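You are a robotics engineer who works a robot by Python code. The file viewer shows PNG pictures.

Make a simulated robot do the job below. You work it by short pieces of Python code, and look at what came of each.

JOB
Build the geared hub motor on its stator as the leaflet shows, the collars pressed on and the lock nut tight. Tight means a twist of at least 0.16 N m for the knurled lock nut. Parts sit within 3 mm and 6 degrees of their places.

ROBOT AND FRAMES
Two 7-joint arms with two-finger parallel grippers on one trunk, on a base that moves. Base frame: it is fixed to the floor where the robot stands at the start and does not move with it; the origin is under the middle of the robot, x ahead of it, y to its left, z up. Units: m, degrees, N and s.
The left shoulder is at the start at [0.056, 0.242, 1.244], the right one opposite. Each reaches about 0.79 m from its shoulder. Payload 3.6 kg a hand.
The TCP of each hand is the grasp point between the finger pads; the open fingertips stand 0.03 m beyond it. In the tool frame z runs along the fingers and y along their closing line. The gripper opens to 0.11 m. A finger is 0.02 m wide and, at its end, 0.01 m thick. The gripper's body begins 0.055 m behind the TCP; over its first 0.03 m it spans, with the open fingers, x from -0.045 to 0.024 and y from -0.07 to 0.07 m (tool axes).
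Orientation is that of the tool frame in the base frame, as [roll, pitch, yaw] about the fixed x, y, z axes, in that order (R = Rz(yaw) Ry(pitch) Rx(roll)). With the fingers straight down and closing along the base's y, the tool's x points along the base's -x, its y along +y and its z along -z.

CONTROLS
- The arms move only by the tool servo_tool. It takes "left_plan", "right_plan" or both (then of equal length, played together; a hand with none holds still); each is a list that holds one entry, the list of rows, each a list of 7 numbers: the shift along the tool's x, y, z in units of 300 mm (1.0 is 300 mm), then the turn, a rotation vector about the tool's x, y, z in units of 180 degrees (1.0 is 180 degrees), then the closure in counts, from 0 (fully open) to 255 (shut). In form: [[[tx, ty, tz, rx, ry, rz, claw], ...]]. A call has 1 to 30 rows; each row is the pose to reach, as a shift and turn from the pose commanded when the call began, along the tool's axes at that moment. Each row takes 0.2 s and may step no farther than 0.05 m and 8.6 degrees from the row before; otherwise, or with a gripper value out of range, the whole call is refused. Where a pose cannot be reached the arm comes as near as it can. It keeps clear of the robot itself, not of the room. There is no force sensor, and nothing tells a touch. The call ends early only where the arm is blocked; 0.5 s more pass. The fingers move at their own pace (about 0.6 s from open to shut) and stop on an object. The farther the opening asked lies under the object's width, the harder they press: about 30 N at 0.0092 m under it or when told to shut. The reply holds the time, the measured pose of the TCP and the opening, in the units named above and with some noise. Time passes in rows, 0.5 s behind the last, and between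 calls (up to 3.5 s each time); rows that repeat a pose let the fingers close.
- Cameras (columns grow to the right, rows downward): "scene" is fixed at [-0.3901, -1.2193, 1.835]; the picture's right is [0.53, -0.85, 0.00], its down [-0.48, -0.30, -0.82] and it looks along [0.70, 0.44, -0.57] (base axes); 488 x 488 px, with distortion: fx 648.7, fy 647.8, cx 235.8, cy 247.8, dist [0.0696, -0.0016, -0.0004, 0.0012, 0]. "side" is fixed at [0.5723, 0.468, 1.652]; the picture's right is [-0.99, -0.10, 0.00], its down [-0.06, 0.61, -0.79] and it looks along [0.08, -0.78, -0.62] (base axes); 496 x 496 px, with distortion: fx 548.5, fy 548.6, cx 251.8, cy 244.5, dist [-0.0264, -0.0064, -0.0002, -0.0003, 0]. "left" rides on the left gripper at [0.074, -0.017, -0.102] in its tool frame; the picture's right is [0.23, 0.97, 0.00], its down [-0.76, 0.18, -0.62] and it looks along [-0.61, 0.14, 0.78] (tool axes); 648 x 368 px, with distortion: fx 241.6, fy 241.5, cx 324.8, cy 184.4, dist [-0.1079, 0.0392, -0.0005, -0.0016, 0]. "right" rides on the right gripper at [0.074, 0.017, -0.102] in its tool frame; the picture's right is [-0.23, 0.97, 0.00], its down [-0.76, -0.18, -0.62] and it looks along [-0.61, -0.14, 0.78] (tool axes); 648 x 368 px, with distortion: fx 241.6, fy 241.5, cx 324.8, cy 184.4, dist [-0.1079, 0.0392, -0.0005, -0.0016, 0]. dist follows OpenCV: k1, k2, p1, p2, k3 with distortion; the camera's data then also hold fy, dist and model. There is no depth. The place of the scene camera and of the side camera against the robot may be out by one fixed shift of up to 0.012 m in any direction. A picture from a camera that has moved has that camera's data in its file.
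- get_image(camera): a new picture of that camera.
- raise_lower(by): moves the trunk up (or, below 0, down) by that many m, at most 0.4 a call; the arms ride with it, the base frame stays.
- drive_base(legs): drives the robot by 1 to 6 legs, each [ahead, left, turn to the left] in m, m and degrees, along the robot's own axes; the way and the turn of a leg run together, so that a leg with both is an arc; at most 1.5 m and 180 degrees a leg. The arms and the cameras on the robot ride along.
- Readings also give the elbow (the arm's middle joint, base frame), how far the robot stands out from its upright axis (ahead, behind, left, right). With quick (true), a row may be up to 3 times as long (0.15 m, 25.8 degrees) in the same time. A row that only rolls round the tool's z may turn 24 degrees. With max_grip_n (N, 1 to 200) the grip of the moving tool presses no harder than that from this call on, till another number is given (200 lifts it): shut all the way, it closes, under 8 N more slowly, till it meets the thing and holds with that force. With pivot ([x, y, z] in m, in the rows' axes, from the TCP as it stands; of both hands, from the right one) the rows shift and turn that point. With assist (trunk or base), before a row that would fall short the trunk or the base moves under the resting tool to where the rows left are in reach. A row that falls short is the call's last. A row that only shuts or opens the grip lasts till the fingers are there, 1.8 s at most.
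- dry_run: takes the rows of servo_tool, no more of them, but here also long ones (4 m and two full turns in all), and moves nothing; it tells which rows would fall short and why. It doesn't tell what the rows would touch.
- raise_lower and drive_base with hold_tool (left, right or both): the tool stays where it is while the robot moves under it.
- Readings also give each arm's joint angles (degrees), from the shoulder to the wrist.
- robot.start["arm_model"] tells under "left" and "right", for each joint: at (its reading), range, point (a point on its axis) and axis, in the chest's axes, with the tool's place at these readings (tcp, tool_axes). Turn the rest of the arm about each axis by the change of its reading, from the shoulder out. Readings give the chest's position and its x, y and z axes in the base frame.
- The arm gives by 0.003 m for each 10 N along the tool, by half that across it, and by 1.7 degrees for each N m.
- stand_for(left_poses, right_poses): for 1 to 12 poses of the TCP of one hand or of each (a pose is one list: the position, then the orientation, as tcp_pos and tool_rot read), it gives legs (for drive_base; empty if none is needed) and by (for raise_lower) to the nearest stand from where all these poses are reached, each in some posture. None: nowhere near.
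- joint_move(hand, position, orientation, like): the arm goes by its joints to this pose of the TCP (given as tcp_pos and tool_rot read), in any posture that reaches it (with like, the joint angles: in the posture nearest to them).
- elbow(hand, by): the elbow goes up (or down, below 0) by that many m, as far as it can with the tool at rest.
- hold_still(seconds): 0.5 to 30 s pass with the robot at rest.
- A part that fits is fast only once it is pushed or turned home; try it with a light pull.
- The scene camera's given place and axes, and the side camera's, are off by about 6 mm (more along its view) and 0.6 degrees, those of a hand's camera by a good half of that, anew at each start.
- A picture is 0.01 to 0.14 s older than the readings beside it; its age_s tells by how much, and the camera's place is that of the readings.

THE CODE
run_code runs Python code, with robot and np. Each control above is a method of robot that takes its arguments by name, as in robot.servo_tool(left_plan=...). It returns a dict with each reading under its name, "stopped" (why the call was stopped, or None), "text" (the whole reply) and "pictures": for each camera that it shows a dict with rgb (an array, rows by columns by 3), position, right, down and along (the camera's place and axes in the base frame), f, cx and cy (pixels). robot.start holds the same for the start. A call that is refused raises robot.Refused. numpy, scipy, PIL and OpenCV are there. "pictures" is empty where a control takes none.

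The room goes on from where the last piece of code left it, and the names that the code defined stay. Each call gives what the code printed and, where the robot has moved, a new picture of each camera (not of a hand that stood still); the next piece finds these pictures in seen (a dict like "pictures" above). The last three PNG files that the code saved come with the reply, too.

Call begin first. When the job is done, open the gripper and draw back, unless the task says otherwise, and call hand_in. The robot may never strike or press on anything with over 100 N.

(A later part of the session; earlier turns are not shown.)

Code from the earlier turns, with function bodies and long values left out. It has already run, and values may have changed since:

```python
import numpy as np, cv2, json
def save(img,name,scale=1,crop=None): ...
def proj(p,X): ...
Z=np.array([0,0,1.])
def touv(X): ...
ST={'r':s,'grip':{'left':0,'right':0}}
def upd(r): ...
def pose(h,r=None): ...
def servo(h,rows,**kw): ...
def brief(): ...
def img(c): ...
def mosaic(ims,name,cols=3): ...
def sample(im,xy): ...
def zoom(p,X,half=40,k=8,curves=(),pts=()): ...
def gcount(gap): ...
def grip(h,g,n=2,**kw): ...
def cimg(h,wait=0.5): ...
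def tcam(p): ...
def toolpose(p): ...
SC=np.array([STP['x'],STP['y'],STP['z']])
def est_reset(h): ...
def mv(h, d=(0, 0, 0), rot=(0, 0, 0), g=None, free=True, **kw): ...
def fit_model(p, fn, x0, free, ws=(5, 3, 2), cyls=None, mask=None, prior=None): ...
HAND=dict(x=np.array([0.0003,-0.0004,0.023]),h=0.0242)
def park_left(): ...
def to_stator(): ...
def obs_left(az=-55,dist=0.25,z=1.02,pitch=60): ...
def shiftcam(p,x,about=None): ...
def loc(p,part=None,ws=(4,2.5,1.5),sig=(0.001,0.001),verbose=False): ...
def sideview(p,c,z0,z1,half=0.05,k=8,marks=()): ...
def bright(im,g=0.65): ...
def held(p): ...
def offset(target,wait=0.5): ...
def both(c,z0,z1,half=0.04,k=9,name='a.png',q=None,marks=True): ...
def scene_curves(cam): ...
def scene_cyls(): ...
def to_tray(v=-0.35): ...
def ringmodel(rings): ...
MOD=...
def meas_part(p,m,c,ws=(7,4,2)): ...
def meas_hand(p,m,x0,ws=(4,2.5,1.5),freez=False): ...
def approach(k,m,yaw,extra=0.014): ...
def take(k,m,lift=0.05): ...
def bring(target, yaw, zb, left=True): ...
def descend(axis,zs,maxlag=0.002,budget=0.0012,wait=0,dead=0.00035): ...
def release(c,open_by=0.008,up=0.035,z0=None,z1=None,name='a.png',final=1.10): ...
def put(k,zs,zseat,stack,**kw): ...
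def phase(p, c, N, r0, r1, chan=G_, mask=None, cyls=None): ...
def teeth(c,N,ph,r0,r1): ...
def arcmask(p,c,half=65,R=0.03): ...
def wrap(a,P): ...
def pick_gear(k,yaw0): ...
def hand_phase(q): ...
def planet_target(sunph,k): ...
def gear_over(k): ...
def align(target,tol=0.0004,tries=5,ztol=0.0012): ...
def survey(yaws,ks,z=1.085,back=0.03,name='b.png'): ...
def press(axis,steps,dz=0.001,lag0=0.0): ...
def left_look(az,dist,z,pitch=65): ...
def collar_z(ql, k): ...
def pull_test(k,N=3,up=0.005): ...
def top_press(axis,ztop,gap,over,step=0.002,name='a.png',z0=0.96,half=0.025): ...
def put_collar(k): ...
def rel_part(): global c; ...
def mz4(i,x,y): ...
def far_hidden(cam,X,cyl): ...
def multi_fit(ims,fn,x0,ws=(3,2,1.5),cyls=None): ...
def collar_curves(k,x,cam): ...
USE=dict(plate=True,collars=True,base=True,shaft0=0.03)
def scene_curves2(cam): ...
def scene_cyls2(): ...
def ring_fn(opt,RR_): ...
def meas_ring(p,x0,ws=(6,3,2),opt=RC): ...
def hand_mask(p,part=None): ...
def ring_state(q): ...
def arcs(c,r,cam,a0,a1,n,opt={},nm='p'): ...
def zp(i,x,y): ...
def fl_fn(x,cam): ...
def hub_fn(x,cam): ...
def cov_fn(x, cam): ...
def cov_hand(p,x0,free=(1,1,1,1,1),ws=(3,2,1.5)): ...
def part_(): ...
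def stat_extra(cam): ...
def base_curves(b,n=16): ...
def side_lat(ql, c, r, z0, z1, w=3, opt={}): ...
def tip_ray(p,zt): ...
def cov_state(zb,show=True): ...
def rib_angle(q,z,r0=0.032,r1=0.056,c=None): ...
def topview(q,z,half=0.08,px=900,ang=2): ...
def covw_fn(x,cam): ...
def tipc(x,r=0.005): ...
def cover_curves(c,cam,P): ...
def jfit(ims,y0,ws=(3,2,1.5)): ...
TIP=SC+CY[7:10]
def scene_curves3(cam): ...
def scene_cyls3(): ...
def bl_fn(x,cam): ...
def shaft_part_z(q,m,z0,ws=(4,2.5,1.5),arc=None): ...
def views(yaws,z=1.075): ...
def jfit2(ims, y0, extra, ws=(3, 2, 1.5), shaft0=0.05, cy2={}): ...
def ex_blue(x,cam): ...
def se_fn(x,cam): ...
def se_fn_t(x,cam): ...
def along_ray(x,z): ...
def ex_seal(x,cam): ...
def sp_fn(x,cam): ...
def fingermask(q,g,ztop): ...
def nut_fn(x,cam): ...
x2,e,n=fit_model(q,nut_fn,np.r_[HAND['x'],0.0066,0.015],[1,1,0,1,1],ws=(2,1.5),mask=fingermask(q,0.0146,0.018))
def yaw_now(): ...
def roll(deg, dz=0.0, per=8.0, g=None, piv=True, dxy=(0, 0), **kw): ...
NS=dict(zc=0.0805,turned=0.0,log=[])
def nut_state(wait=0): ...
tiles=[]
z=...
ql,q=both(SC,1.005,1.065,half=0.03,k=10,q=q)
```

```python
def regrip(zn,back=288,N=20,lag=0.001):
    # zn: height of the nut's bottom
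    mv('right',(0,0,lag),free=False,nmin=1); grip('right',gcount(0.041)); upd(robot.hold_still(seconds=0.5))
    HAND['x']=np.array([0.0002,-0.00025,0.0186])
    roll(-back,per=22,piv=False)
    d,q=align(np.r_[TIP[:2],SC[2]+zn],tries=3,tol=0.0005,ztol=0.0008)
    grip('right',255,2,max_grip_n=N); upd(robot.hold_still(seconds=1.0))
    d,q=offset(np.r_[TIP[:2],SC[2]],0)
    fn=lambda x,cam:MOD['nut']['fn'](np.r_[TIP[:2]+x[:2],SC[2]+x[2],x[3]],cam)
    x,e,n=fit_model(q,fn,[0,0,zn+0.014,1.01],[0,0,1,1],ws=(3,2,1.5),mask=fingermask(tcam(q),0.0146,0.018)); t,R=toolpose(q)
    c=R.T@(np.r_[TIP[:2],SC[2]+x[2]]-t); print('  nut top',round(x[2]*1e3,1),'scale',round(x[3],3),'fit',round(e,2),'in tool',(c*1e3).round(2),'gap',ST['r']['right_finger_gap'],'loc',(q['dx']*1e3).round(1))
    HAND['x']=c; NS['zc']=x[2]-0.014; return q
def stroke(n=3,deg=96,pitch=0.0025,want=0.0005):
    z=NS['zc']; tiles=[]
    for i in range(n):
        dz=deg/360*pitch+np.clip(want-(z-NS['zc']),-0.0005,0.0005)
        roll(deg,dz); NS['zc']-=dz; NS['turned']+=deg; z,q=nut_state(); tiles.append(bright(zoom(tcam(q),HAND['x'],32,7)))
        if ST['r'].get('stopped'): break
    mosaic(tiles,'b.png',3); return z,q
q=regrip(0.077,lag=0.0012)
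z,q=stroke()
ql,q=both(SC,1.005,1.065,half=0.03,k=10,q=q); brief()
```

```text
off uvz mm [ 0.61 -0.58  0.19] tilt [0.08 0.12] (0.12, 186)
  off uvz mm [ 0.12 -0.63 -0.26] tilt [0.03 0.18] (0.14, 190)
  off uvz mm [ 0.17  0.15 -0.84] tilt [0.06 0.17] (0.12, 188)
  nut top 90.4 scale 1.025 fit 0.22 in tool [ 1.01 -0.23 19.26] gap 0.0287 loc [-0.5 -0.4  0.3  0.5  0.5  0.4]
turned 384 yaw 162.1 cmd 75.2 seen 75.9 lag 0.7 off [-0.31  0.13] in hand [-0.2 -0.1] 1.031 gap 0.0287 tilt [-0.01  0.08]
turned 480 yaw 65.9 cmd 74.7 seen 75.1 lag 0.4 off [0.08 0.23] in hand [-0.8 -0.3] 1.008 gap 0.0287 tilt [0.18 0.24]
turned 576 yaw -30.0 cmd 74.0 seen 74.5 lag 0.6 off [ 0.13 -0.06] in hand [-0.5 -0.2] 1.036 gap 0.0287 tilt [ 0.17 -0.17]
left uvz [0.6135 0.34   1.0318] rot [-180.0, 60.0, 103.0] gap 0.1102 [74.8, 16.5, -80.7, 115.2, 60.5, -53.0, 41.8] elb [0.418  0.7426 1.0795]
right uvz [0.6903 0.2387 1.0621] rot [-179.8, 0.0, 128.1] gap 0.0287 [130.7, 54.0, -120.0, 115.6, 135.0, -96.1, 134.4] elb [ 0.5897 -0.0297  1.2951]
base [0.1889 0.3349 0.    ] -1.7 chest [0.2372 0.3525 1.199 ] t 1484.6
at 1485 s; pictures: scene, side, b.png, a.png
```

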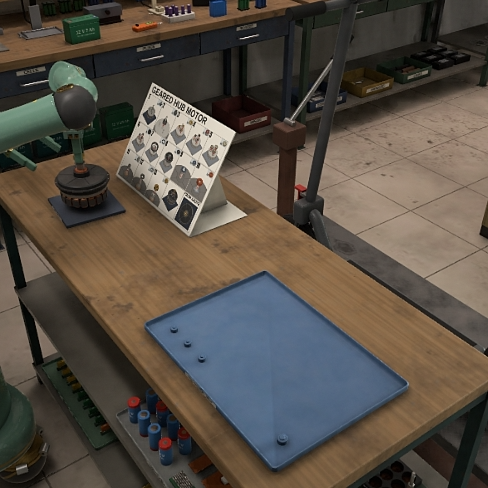

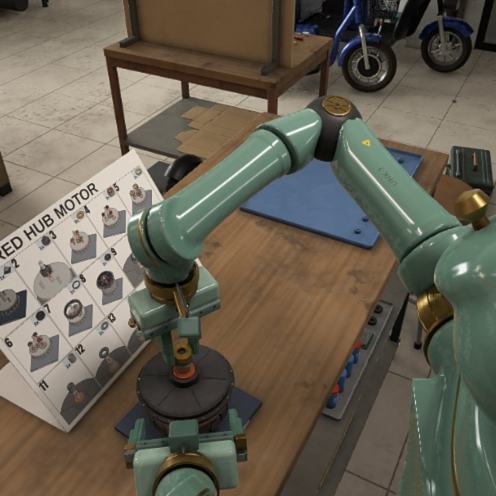

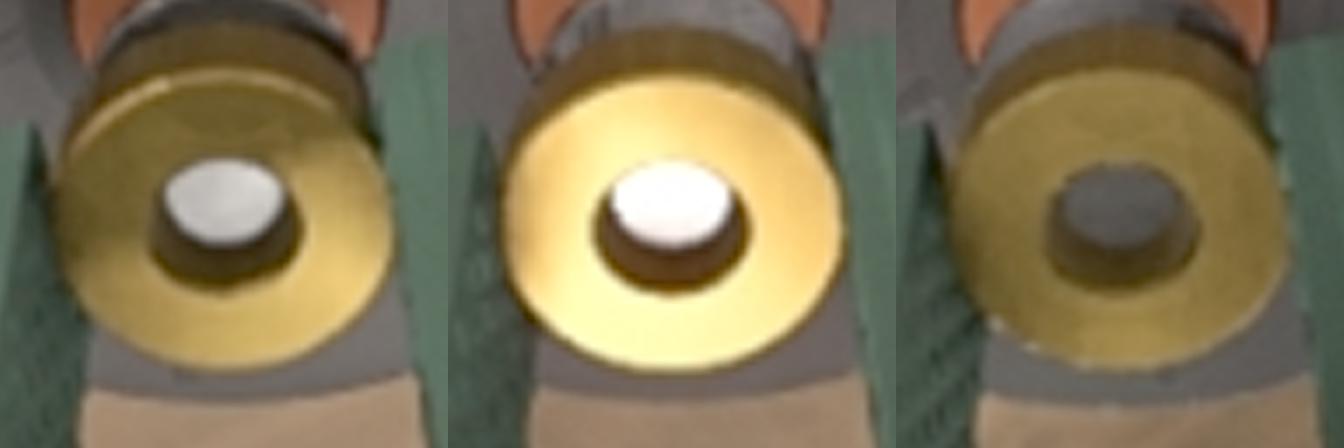

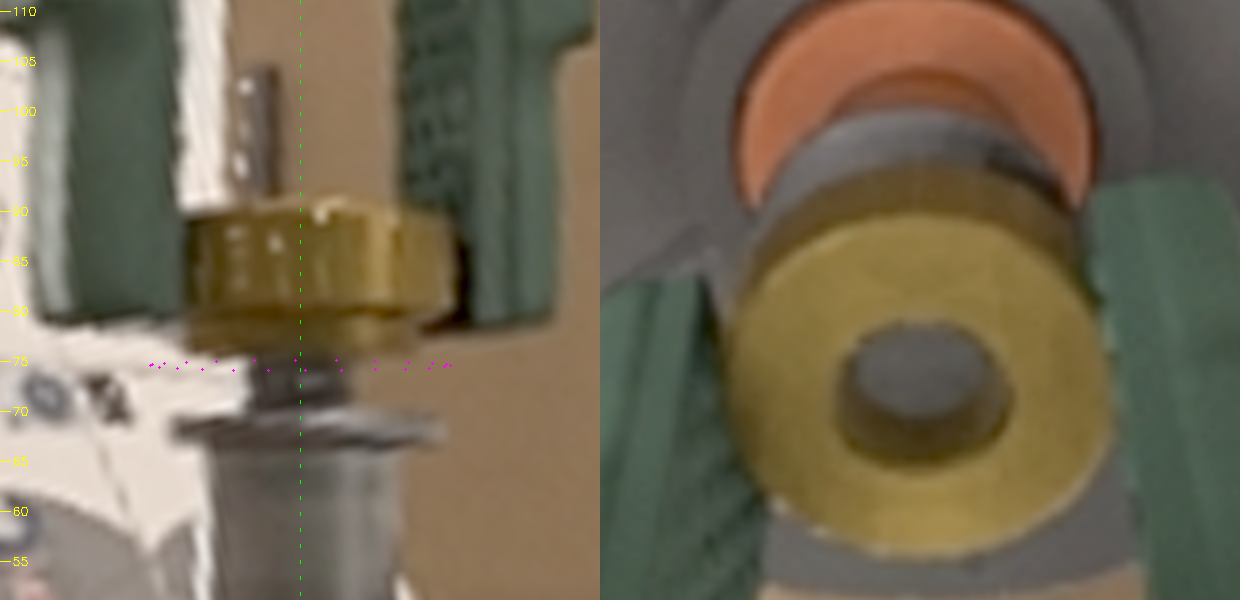

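```python
for k in range(2):
    q=regrip(z,lag=0.0005,N=10); z,q=stroke()
ql,q=both(SC,1.005,1.065,half=0.03,k=10,q=q); brief()
```

```text
off uvz mm [-2.27 -0.63 -0.28] tilt [-0.09  0.04] (0.15, 196)
  off uvz mm [-0.02 -0.2   0.05] tilt [-0.08  0.07] (0.14, 188)
  nut top 89.0 scale 1.023 fit 0.2 in tool [ 0.14 -0.11 18.36] gap 0.0291 loc [-0.3  0.2 -0.5  0.5  0.3  0.6]
turned 672 yaw 161.8 cmd 73.8 seen 74.2 lag 0.4 off [0.06 0.07] in hand [-0.  -0.4] 1.032 gap 0.0291 tilt [-0.1   0.33]
turned 768 yaw 66.2 cmd 73.0 seen 73.6 lag 0.6 off [ 0.17 -0.1 ] in hand [-0.6 -0.5] 1.008 gap 0.0291 tilt [0.39 0.4 ]
turned 864 yaw -30.3 cmd 72.5 seen 72.9 lag 0.5 off [-0.02 -0.1 ] in hand [-0.6 -0.2] 1.028 gap 0.0291 tilt [0.39 0.33]
  off uvz mm [0.26 0.34 0.55] tilt [0.12 0.14] (0.12, 185)
  nut top 87.5 scale 1.025 fit 0.24 in tool [-0.43 -0.24 17.24] gap 0.0293 loc [ 0.8 -0.4 -0.1  0.5 -0.3  0.4]
turned 960 yaw 161.8 cmd 72.4 seen 72.9 lag 0.5 off [0.04 0.04] in hand [ 0.1 -0.1] 1.033 gap 0.0293 tilt [0.17 0.45]
turned 1056 yaw 65.6 cmd 71.7 seen 72.0 lag 0.3 off [-0.04 -0.2 ] in hand [-0.7 -0.4] 1.008 gap 0.0294 tilt [0.21 0.37]
turned 1152 yaw -30.2 cmd 70.8 seen 71.4 lag 0.6 off [ 0.28 -0.09] in hand [-0.9 -0.1] 1.032 gap 0.0294 tilt [0.27 0.21]
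left uvz [0.6144 0.3387 1.0319] rot [-179.9, 60.0, 103.1] gap 0.1102 [74.3, 16.6, -80.8, 114.9, 60.2, -52.5, 41.3] elb [0.4171 0.741  1.0842]
right uvz [0.6866 0.2403 1.0575] rot [179.9, 0.3, 127.9] gap 0.0294 [129.0, 54.2, -119.4, 116.4, 133.0, -95.3, 135.4] elb [ 0.5896 -0.0285  1.2936]
base [0.1889 0.3349 0.    ] -1.7 chest [0.2371 0.3518 1.202 ] t 1517.4
at 1517 s; pictures: scene, right, side, b.png, a.png
```

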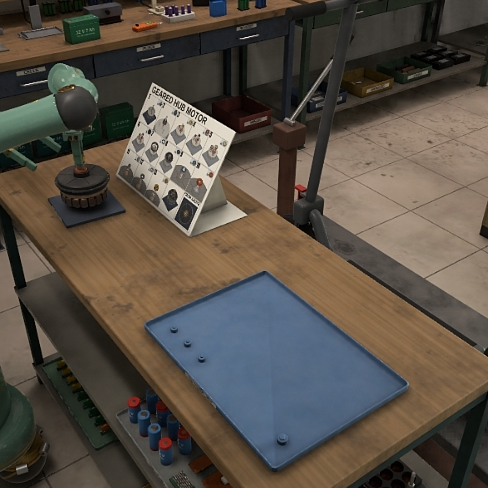

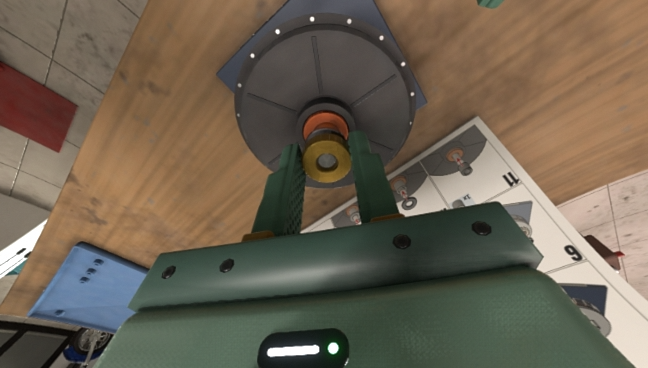

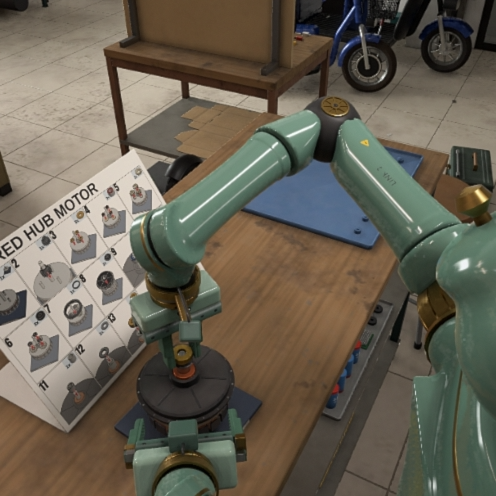

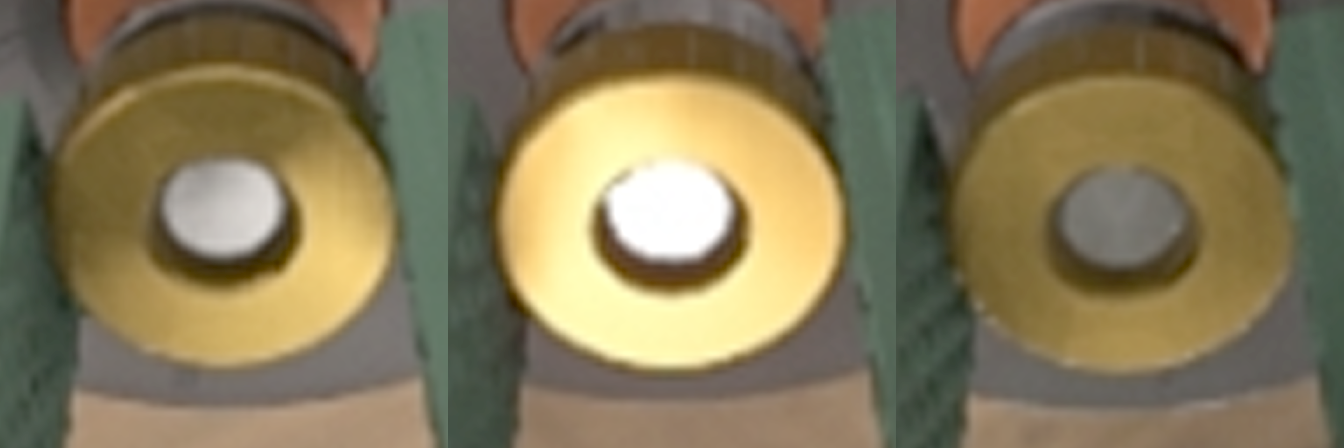

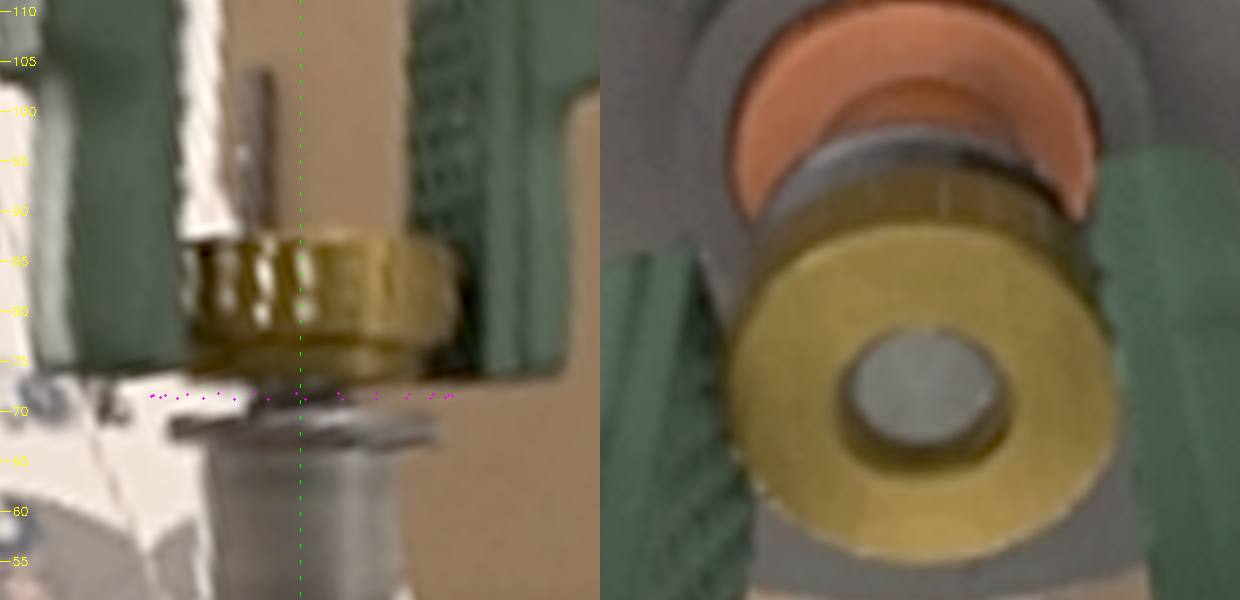

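```python
q=regrip(0.0722,lag=0.0005,N=10); z,q=stroke(pitch=0.002,want=0.0002)
ql,q=both(SC,1.005,1.065,half=0.03,k=10,q=q); brief()
```

```text
off uvz mm [ 1.06 -0.01  1.91] tilt [-0.04  0.06] (0.14, 180)
  off uvz mm [ 0.25 -0.11  0.09] tilt [0.01 0.11] (0.13, 187)
  nut top 86.0 scale 1.028 fit 0.2 in tool [ 0.38 -0.27 18.57] gap 0.029 loc [ 0.  -0.1 -0.3  0.4  0.4  0.6]
turned 1248 yaw 162.1 cmd 71.3 seen 71.5 lag 0.2 off [ 0.32 -0.14] in hand [ 0.5 -0. ] 1.034 gap 0.0289 tilt [0.1  0.18]
turned 1344 yaw 65.8 cmd 70.8 seen 70.9 lag 0.2 off [-0.11 -0.46] in hand [-0.1 -0.3] 1.010 gap 0.0289 tilt [0.26 0.41]
turned 1440 yaw -30.2 cmd 70.2 seen 70.4 lag 0.2 off [-0.33  0.25] in hand [ 0.1 -0.1] 1.029 gap 0.0289 tilt [ 0.44 -0.03]
left uvz [0.614  0.3382 1.0321] rot [-180.0, 60.0, 103.0] gap 0.1102 [74.4, 16.5, -80.8, 115.0, 60.3, -52.7, 41.4] elb [0.4155 0.7429 1.0832]
right uvz [0.6886 0.2388 1.057 ] rot [-179.7, 0.3, 127.9] gap 0.0289 [129.5, 53.9, -120.0, 115.8, 133.5, -95.3, 134.8] elb [ 0.5907 -0.0312  1.293 ]
base [0.1889 0.3349 0.    ] -1.7 chest [0.2376 0.3526 1.2001] t 1534.3
at 1534 s; pictures: scene, side, b.png, a.png
```

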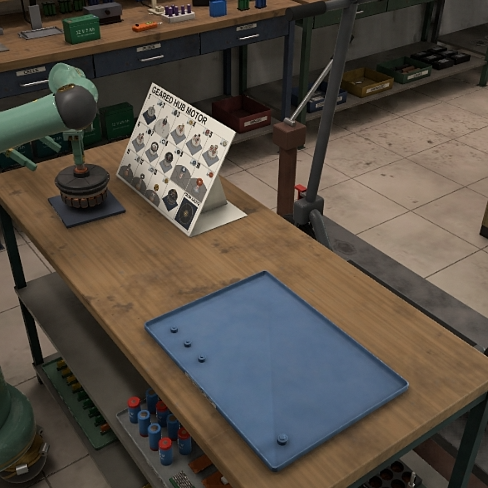

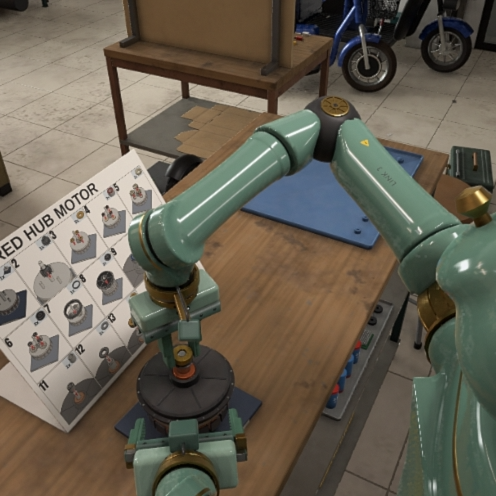

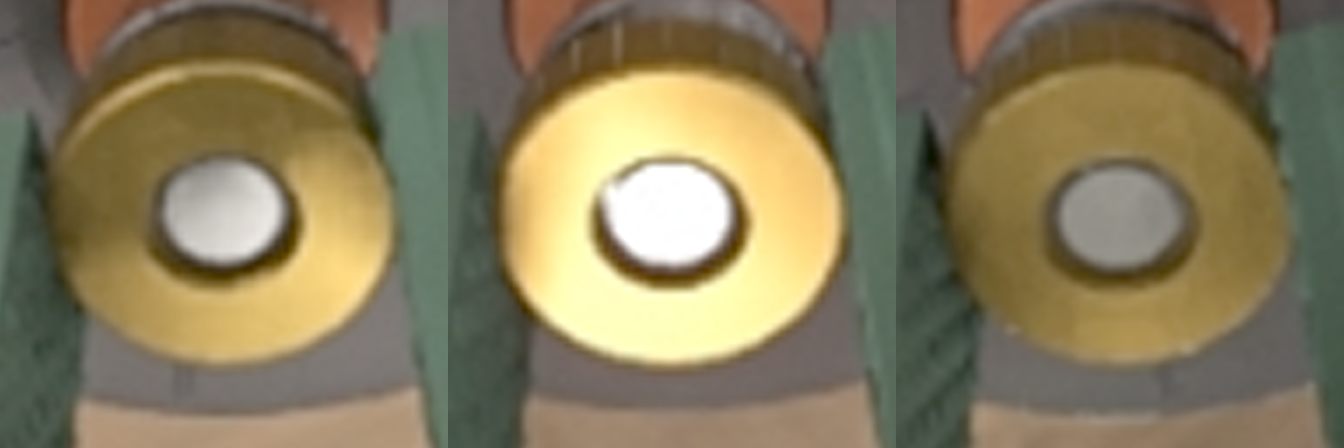

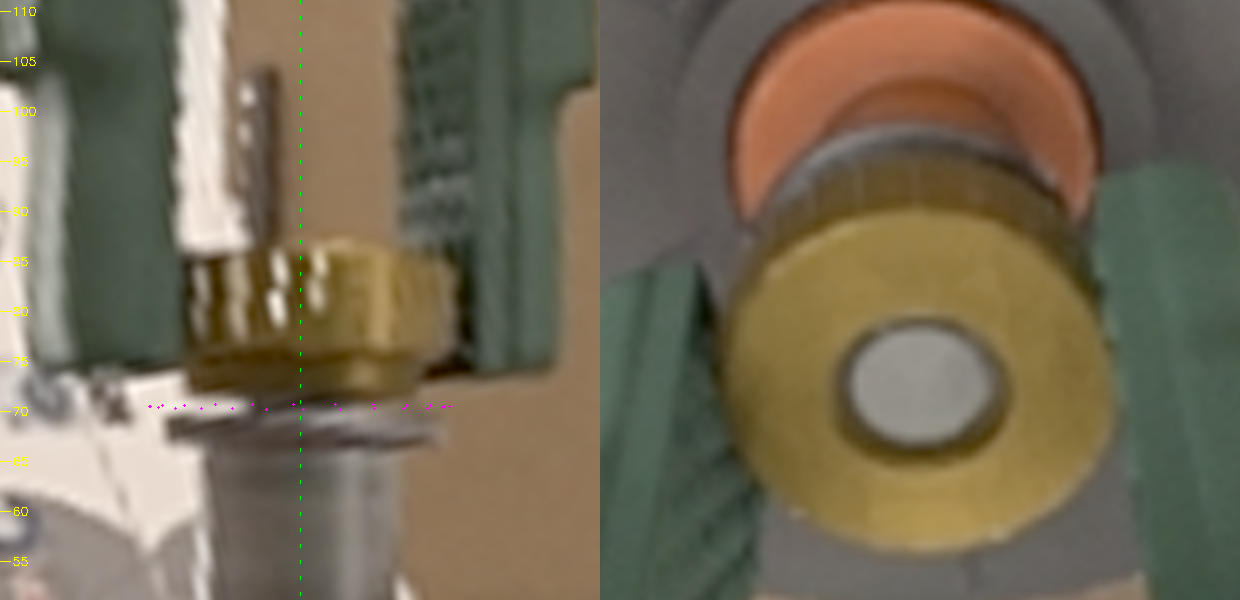

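```python
def knurl(q,x):
    t=tcam(q); cam=t['position']; ph=np.arctan2(cam[1]-x[1],cam[0]-x[0]); a=np.radians(np.arange(-45,65,0.25)); hs=np.linspace(0.001,0.010,28)
    X=np.stack([x[0]+0.015*np.cos(a)[None]+0*hs[:,None],x[1]+0.015*np.sin(a)[None]+0*hs[:,None],x[2]+hs[:,None]+0*a[None]],-1).reshape(-1,3)
    im=sample(t['rgb'].astype(float),proj(t,X)).reshape(28,len(a),3); v=im[8:24].mean((0,2))
    from scipy.ndimage import gaussian_filter1d as g1
    v=(v-g1(v,30,mode='nearest'))*np.hanning(len(v))**0.5
    sp={N:np.sum(v*np.exp(1j*N*a))/len(a)*2 for N in range(16,37)}
    g=im.mean(2); g=g-g1(g,30,axis=1,mode='nearest'); strip=np.clip(128+g*10,0,255).astype(np.uint8)
    return sp,np.dstack([strip]*3)
x,e,n=meas_hand(q,MOD['nut'],HAND['x']); sp,strip=knurl(q,x); print({N:round(abs(s),2) for N,s in sp.items()})
q=regrip(0.0706,lag=0.0002,N=10)
strips=[]; z=NS['zc']
def kstep(deg,dz):
    global z,q
    if deg: roll(deg,dz); NS['zc']-=dz; NS['turned']+=deg
    z,q=nut_state(0.3); x,e,n=meas_hand(q,MOD['nut'],HAND['x']); sp,strip=knurl(q,x); strips.append(strip); s=sp[24]
    print(f"      knurl phase {np.degrees(np.angle(s))/24%15:.1f} amp {abs(s):.2f}  read yaw {ST['r']['right_tool_rot'][2]} loc {(q['dx']*1e3).round(1)}")
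kstep(0,0)
for i in range(8):
    kstep(36,0.0002+np.clip(0.0002-(z-NS['zc']),-0.0003,0.0003))
    if ST['r'].get('stopped'): break
save(np.vstack(strips),'b.png',3)
ql,q=both(SC,1.005,1.065,half=0.03,k=10,q=q); brief()
```

```text
{16: np.float64(0.32), 17: np.float64(0.22), 18: np.float64(0.38), 19: np.float64(0.65), 20: np.float64(0.85), 21: np.float64(0.92), 22: np.float64(0.86), 23: np.float64(0.72), 24: np.float64(0.56), 25: np.float64(0.41), 26: np.float64(0.28), 27: np.float64(0.19), 28: np.float64(0.19), 29: np.float64(0.24), 30: np.float64(0.26), 31: np.float64(0.23), 32: np.float64(0.18), 33: np.float64(0.11), 34: np.float64(0.06), 35: np.float64(0.03), 36: np.float64(0.03)}
  off uvz mm [-0.17 -0.78 -0.2 ] tilt [0.09 0.12] (0.12, 184)
  off uvz mm [-0.3  -0.07 -0.51] tilt [0.1  0.15] (0.11, 181)
  nut top 84.8 scale 1.022 fit 0.14 in tool [-0.35 -0.19 18.73] gap 0.029 loc [-0.1  0.1 -0.7  1.1  0.1  0.2]
Traceback (most recent call last):
  File "code136", line 4, in nut_state
    d,q=offset(np.r_[TIP[:2],SC[2]],wait); z=-d[2]
        ~~~~~~^^^^^^^^^^^^^^^^^^^^^^^^^^^
  File "code35", line 4, in offset
    p=cimg('right',wait); q=loc(p,part_()); b,R=held(q); return np.array(target)-b,q
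  File "code26", line 10, in cimg
    p=snap(h,wait) if wait else img(h); return corr(fuse(h,p),HE[h])
      ~~~~^^^^^^^^
  File "code14", line 3, in snap
    upd(robot.hold_still(seconds=wait)); return img(c)
        ~~~~~~~~~~~~~~~~^^^^^^^^^^^^^^
Refused: 0.3 is not a number from 0.5 to 30
at 1543 s; pictures: scene, right, side
```

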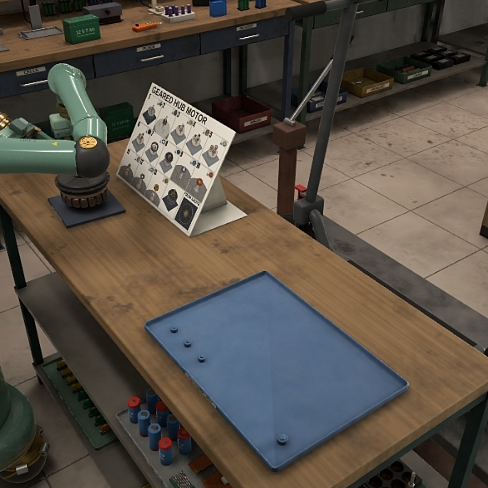

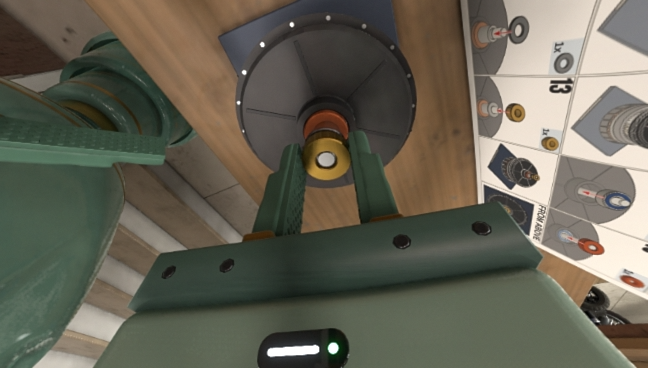

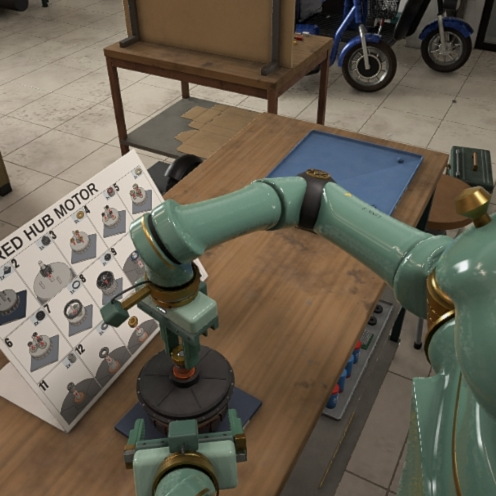

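```python
def kstep(deg,dz):
    global z,q
    if deg: roll(deg,dz); NS['zc']-=dz; NS['turned']+=deg
    z,q=nut_state(0); x,e,n=meas_hand(q,MOD['nut'],HAND['x']); sp,strip=knurl(q,x); strips.append(strip); s=sp[21]
    print(f"      knurl phase {np.degrees(np.angle(s))/21%17.14:.1f} amp {abs(s):.2f}  read yaw {ST['r']['right_tool_rot'][2]} loc {(q['dx']*1e3).round(1)}")
strips=[]; kstep(0,0)
for i in range(11):
    kstep(25,0.00014+np.clip(0.0002-(z-NS['zc']),-0.0002,0.0002))
    if ST['r'].get('stopped'): break
save(np.vstack(strips),'b.png',3)
ql,q=both(SC,1.005,1.065,half=0.03,k=10,q=q); brief()
```

```text
turned 1440 yaw -101.9 cmd 70.8 seen 70.8 lag -0.0 off [-0.03  0.02] in hand [ 0.  -0.2] 1.022 gap 0.029 tilt [ 0.1  -0.01]
      knurl phase 17.1 amp 0.88  read yaw 56.2 loc [-0.1  0.1 -0.7  1.1  0.1  0.2]
turned 1465 yaw -126.9 cmd 70.5 seen 70.7 lag 0.2 off [0.01 0.01] in hand [ 0.  -0.1] 1.028 gap 0.029 tilt [ 0.03 -0.  ]
      knurl phase 1.0 amp 0.42  read yaw 31.2 loc [0.2 0.3 0.1 1.  1.1 0.1]
turned 1490 yaw -152.1 cmd 70.4 seen 70.5 lag 0.1 off [-0.03  0.03] in hand [-0.  -0.3] 1.029 gap 0.0293 tilt [0.3  0.13]
      knurl phase 2.8 amp 0.49  read yaw 6.0 loc [ 0.3 -0.4  0.7  1.1  0.5 -0.2]
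turned 1515 yaw 183.2 cmd 70.1 seen 70.3 lag 0.2 off [-0.16  0.02] in hand [-0.1 -0.2] 1.031 gap 0.0289 tilt [0.03 0.25]
      knurl phase 17.0 amp 1.13  read yaw -18.7 loc [ 0.5  0.1  0.4  0.9 -0.2  0.9]
turned 1540 yaw 157.8 cmd 70.0 seen 70.1 lag 0.1 off [-0.06  0.1 ] in hand [-0.  -0.2] 1.031 gap 0.0289 tilt [-0.01  0.23]
      knurl phase 16.3 amp 1.05  read yaw -44.1 loc [ 0.5 -0.8 -0.6  1.8  0.9  1.2]
turned 1565 yaw 132.9 cmd 69.8 seen 69.9 lag 0.1 off [0.04 0.09] in hand [-0.  -0.2] 1.031 gap 0.0289 tilt [0.05 0.26]
      knurl phase 16.4 amp 0.51  read yaw -69.0 loc [ 0.3 -0.2  0.2  0.9  0.5  0.8]
turned 1590 yaw 108.1 cmd 69.6 seen 69.4 lag -0.1 off [0.01 0.35] in hand [-0.7 -0.5] 1.027 gap 0.0293 tilt [0.09 0.32]
      knurl phase 2.8 amp 0.89  read yaw -93.8 loc [-1.   0.1 -0.2  0.6 -0.3 -0.7]
turned 1615 yaw 82.9 cmd 69.2 seen 68.5 lag -0.7 off [0.15 0.45] in hand [-1.7 -0.8] 1.028 gap 0.0298 tilt [0.39 0.54]
      knurl phase 12.1 amp 1.00  read yaw -119.0 loc [-0.5  0.5  0.4  0.5 -0.6  0.7]
turned 1640 yaw 58.2 cmd 68.9 seen 68.6 lag -0.2 off [ 0.05 -0.28] in hand [-1.1 -0.6] 1.019 gap 0.0293 tilt [0.25 0.22]
      knurl phase 17.0 amp 0.71  read yaw -143.7 loc [-0.1 -0.3 -0.2 -0.4 -0.7  1.6]
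turned 1665 yaw 33.1 cmd 68.5 seen 67.8 lag -0.7 off [0.81 0.42] in hand [-2.6 -0.8] 1.043 gap 0.0295 tilt [ 0.35 -0.06]
      knurl phase 6.1 amp 1.02  read yaw -168.8 loc [-0.4 -0.2  0.  -0.7  0.5  1.3]
turned 1690 yaw 8.3 cmd 68.2 seen 67.8 lag -0.4 off [ 0.17 -0.07] in hand [-1.8 -0.6] 1.038 gap 0.0294 tilt [0.19 0.11]
      knurl phase 10.6 amp 1.87  read yaw 166.4 loc [-0.3  0.2 -0.6 -1.3  0.8  1. ]
turned 1715 yaw -16.9 cmd 67.9 seen 67.9 lag 0.0 off [-0.15  0.03] in hand [-1.4 -0.6] 1.048 gap 0.029 tilt [0.16 0.14]
      knurl phase 14.7 amp 0.69  read yaw 141.2 loc [-0.4  0.3 -0.7 -0.3  1.7 -0.2]
left uvz [0.6152 0.34   1.0317] rot [-180.0, 60.0, 103.0] gap 0.1102 [73.9, 16.6, -81.0, 114.6, 59.9, -52.2, 41.0] elb [0.4146 0.7403 1.083 ]
right uvz [0.6867 0.2393 1.0552] rot [179.9, 0.3, 141.2] gap 0.029 [125.7, 54.8, -116.4, 116.0, 132.3, -96.9, 123.0] elb [ 0.5911 -0.0327  1.2856]
base [0.1889 0.3349 0.    ] -1.7 chest [0.2358 0.3516 1.2053] t 1555.6
at 1556 s; pictures: scene, right, side, b.png, a.png
```

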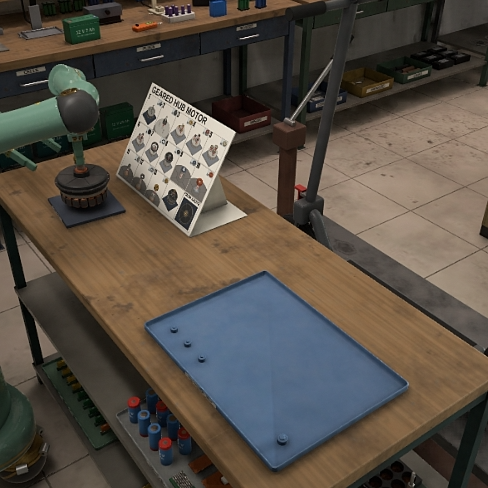

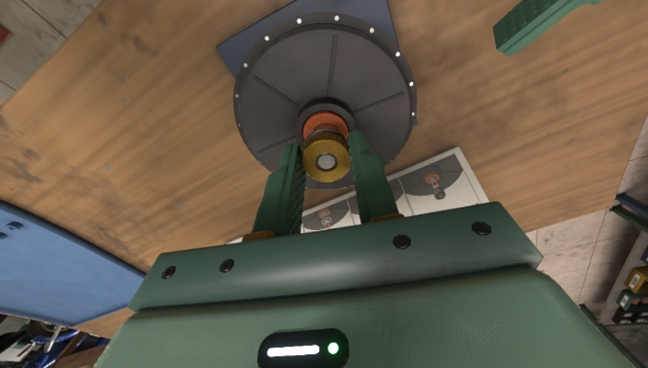

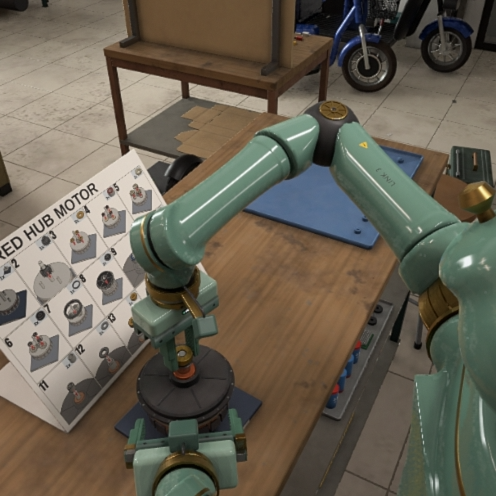

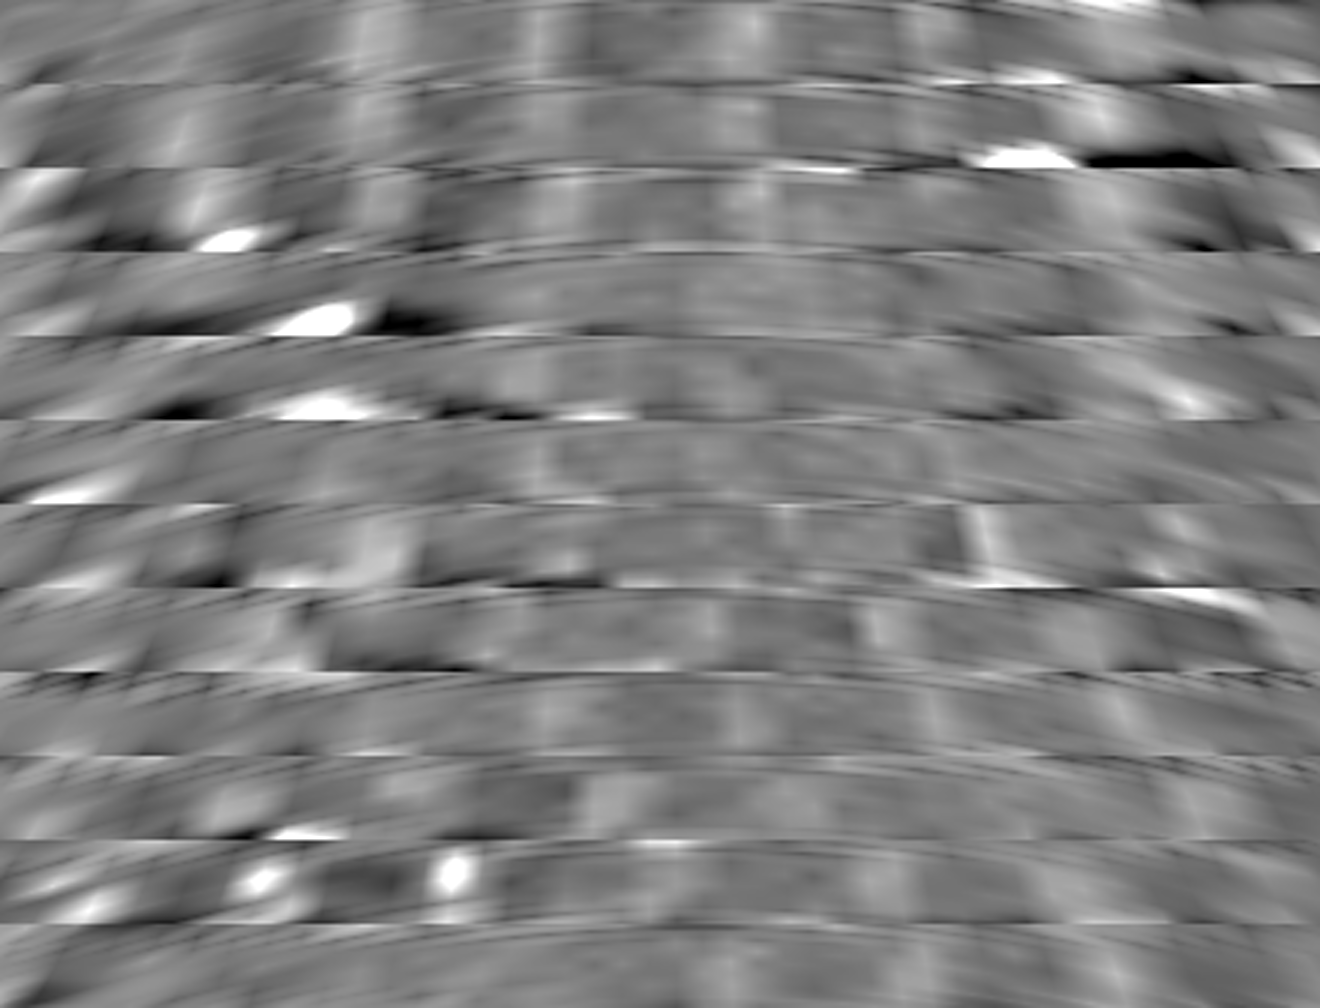

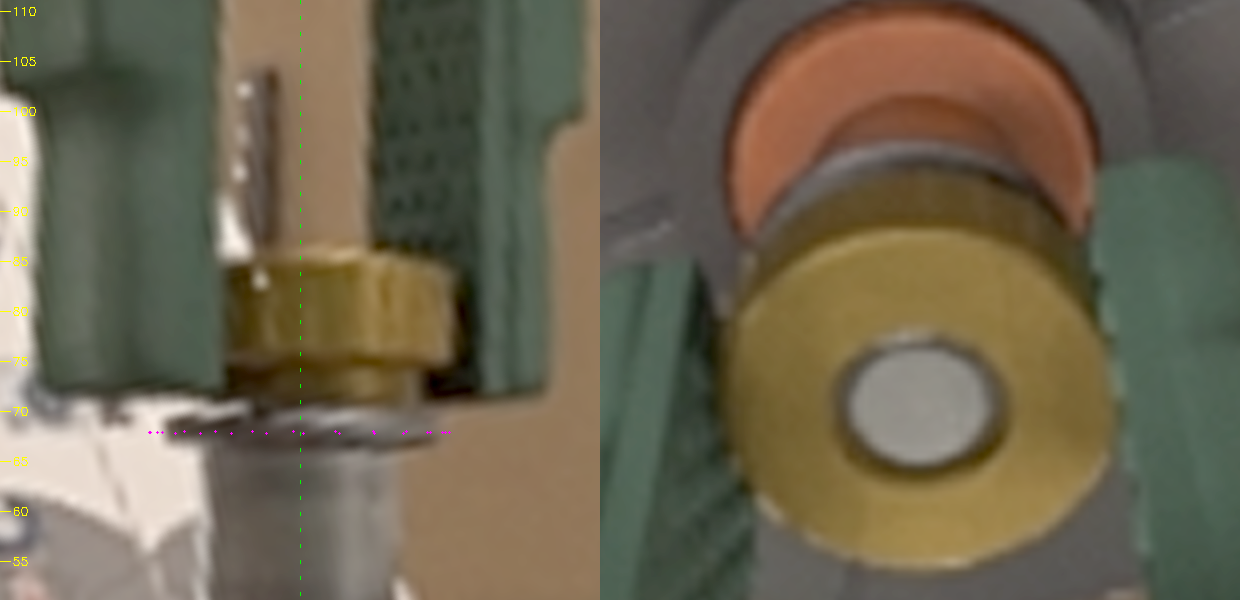

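```python
grip('right',gcount(0.041)); upd(robot.hold_still(seconds=0.5)); mv('right',(0,0,0.002),nmin=1)
HAND['x']=np.array([0.0002,-0.00025,0.0186])
roll(-27,per=14,piv=False)
d,q=align(np.r_[TIP[:2],SC[2]+0.0703],tries=3,tol=0.0004,ztol=0.0008)
def yaw_meas(n=2):
    ys=[];ims=[]
    for i in range(n):
        p=cimg('right'); R=toolpose(p)[1]; ys.append(np.degrees(np.arctan2(-R[1,0],-R[0,0]))+21.9); ims.append(p)
    q=loc(p,part_(),sig=(0.001,0.01)); R=toolpose(q)[1]; yl=np.degrees(np.arctan2(-R[1,0],-R[0,0]))+21.9
    return np.mean(ys),yl,q
def left_knurl(ql):
    cam=ql['position']; ph=np.arctan2(cam[1]-SC[1],cam[0]-SC[0]); a=ph+np.radians(np.arange(-60,60,0.3)); hs=np.linspace(0.085,0.074,30)
    X=np.stack([TIP[0]+0.015*np.cos(a)[None]+0*hs[:,None],TIP[1]+0.015*np.sin(a)[None]+0*hs[:,None],SC[2]+hs[:,None]+0*a[None]],-1).reshape(-1,3)
    return bright(np.clip(sample(ql['rgb'].astype(float),proj(ql,X)).reshape(30,len(a),3),0,255),0.6)
QL=loc(cimg('left',0),None,sig=(0.003,0.003))
TL=[]; cmd=0; ls=[]; strips=[]
def tstep(deg,tag):
    global cmd,q
    if deg: roll(deg,per=3); cmd+=deg
    yr,yl,q=yaw_meas(); TL.append((cmd,yr,yl)); pl=dict(QL); pl['rgb']=img('left')['rgb']; ls.append(left_knurl(pl))
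    x,e,n=meas_hand(q,MOD['nut'],HAND['x']); sp,strip=knurl(q,x); strips.append(strip[:,:400])
    print(f"{tag} cmd {cmd:5.1f} read+cmd {yr+cmd:.2f} seen+cmd {yl+cmd:.2f} stator turn {yr-yl:.2f} gap {ST['r']['right_finger_gap']} in hand {(x[:2]*1e3).round(1)} knurl {np.degrees(np.angle(sp[23]))/23%15.65:.1f}")
for i in range(3): tstep(3,'open ')
grip('right',255,2,max_grip_n=25); upd(robot.hold_still(seconds=1.0)); tstep(0,'shut ')
for dg in (1,1,2,2,3,3,4,4): tstep(dg,'shut ')
save(np.vstack(ls),'a.png',3); save(np.vstack(strips),'b.png',3)
```

```text
off uvz mm [ 0.88 -0.77 -0.17] tilt [0.01 0.12] (0.11, 176)
  off uvz mm [0.14 0.63 0.35] tilt [0.04 0.12] (0.09, 178)
  off uvz mm [ 0.47 -0.09  0.84] tilt [0.05 0.15] (0.11, 173)
open  cmd   3.0 read+cmd 10.37 seen+cmd 10.30 stator turn 0.07 gap 0.041 in hand [-0.  -0.7] knurl 9.2
open  cmd   6.0 read+cmd 10.14 seen+cmd 10.14 stator turn -0.00 gap 0.041 in hand [-0.2 -0.5] knurl 6.1
open  cmd   9.0 read+cmd 10.08 seen+cmd 10.16 stator turn -0.08 gap 0.041 in hand [ 0.2 -0.6] knurl 3.2
shut  cmd   9.0 read+cmd 10.09 seen+cmd 10.09 stator turn 0.00 gap 0.0289 in hand [ 0.4 -0.3] knurl 2.8
shut  cmd  10.0 read+cmd 10.45 seen+cmd 10.43 stator turn 0.02 gap 0.0289 in hand [ 0.4 -0.3] knurl 2.8
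shut  cmd  11.0 read+cmd 10.31 seen+cmd 10.29 stator turn 0.01 gap 0.0289 in hand [ 0.4 -0.3] knurl 2.8
shut  cmd  13.0 read+cmd 10.62 seen+cmd 10.56 stator turn 0.06 gap 0.0289 in hand [ 0.7 -0.4] knurl 1.9
shut  cmd  15.0 read+cmd 10.37 seen+cmd 10.34 stator turn 0.03 gap 0.0289 in hand [ 1.2 -0.4] knurl 0.2
shut  cmd  18.0 read+cmd 10.29 seen+cmd 10.20 stator turn 0.09 gap 0.0289 in hand [ 0.5 -0.4] knurl 12.1
shut  cmd  21.0 read+cmd 10.07 seen+cmd 9.89 stator turn 0.18 gap 0.029 in hand [ 0.7 -0.4] knurl 8.2
shut  cmd  25.0 read+cmd 10.23 seen+cmd 10.18 stator turn 0.05 gap 0.0289 in hand [ 0.5 -0.4] knurl 3.7
shut  cmd  29.0 read+cmd 10.19 seen+cmd 10.21 stator turn -0.02 gap 0.0291 in hand [ 0.4 -0.4] knurl 0.4
at 1580 s; pictures: scene, side, a.png, b.png
```

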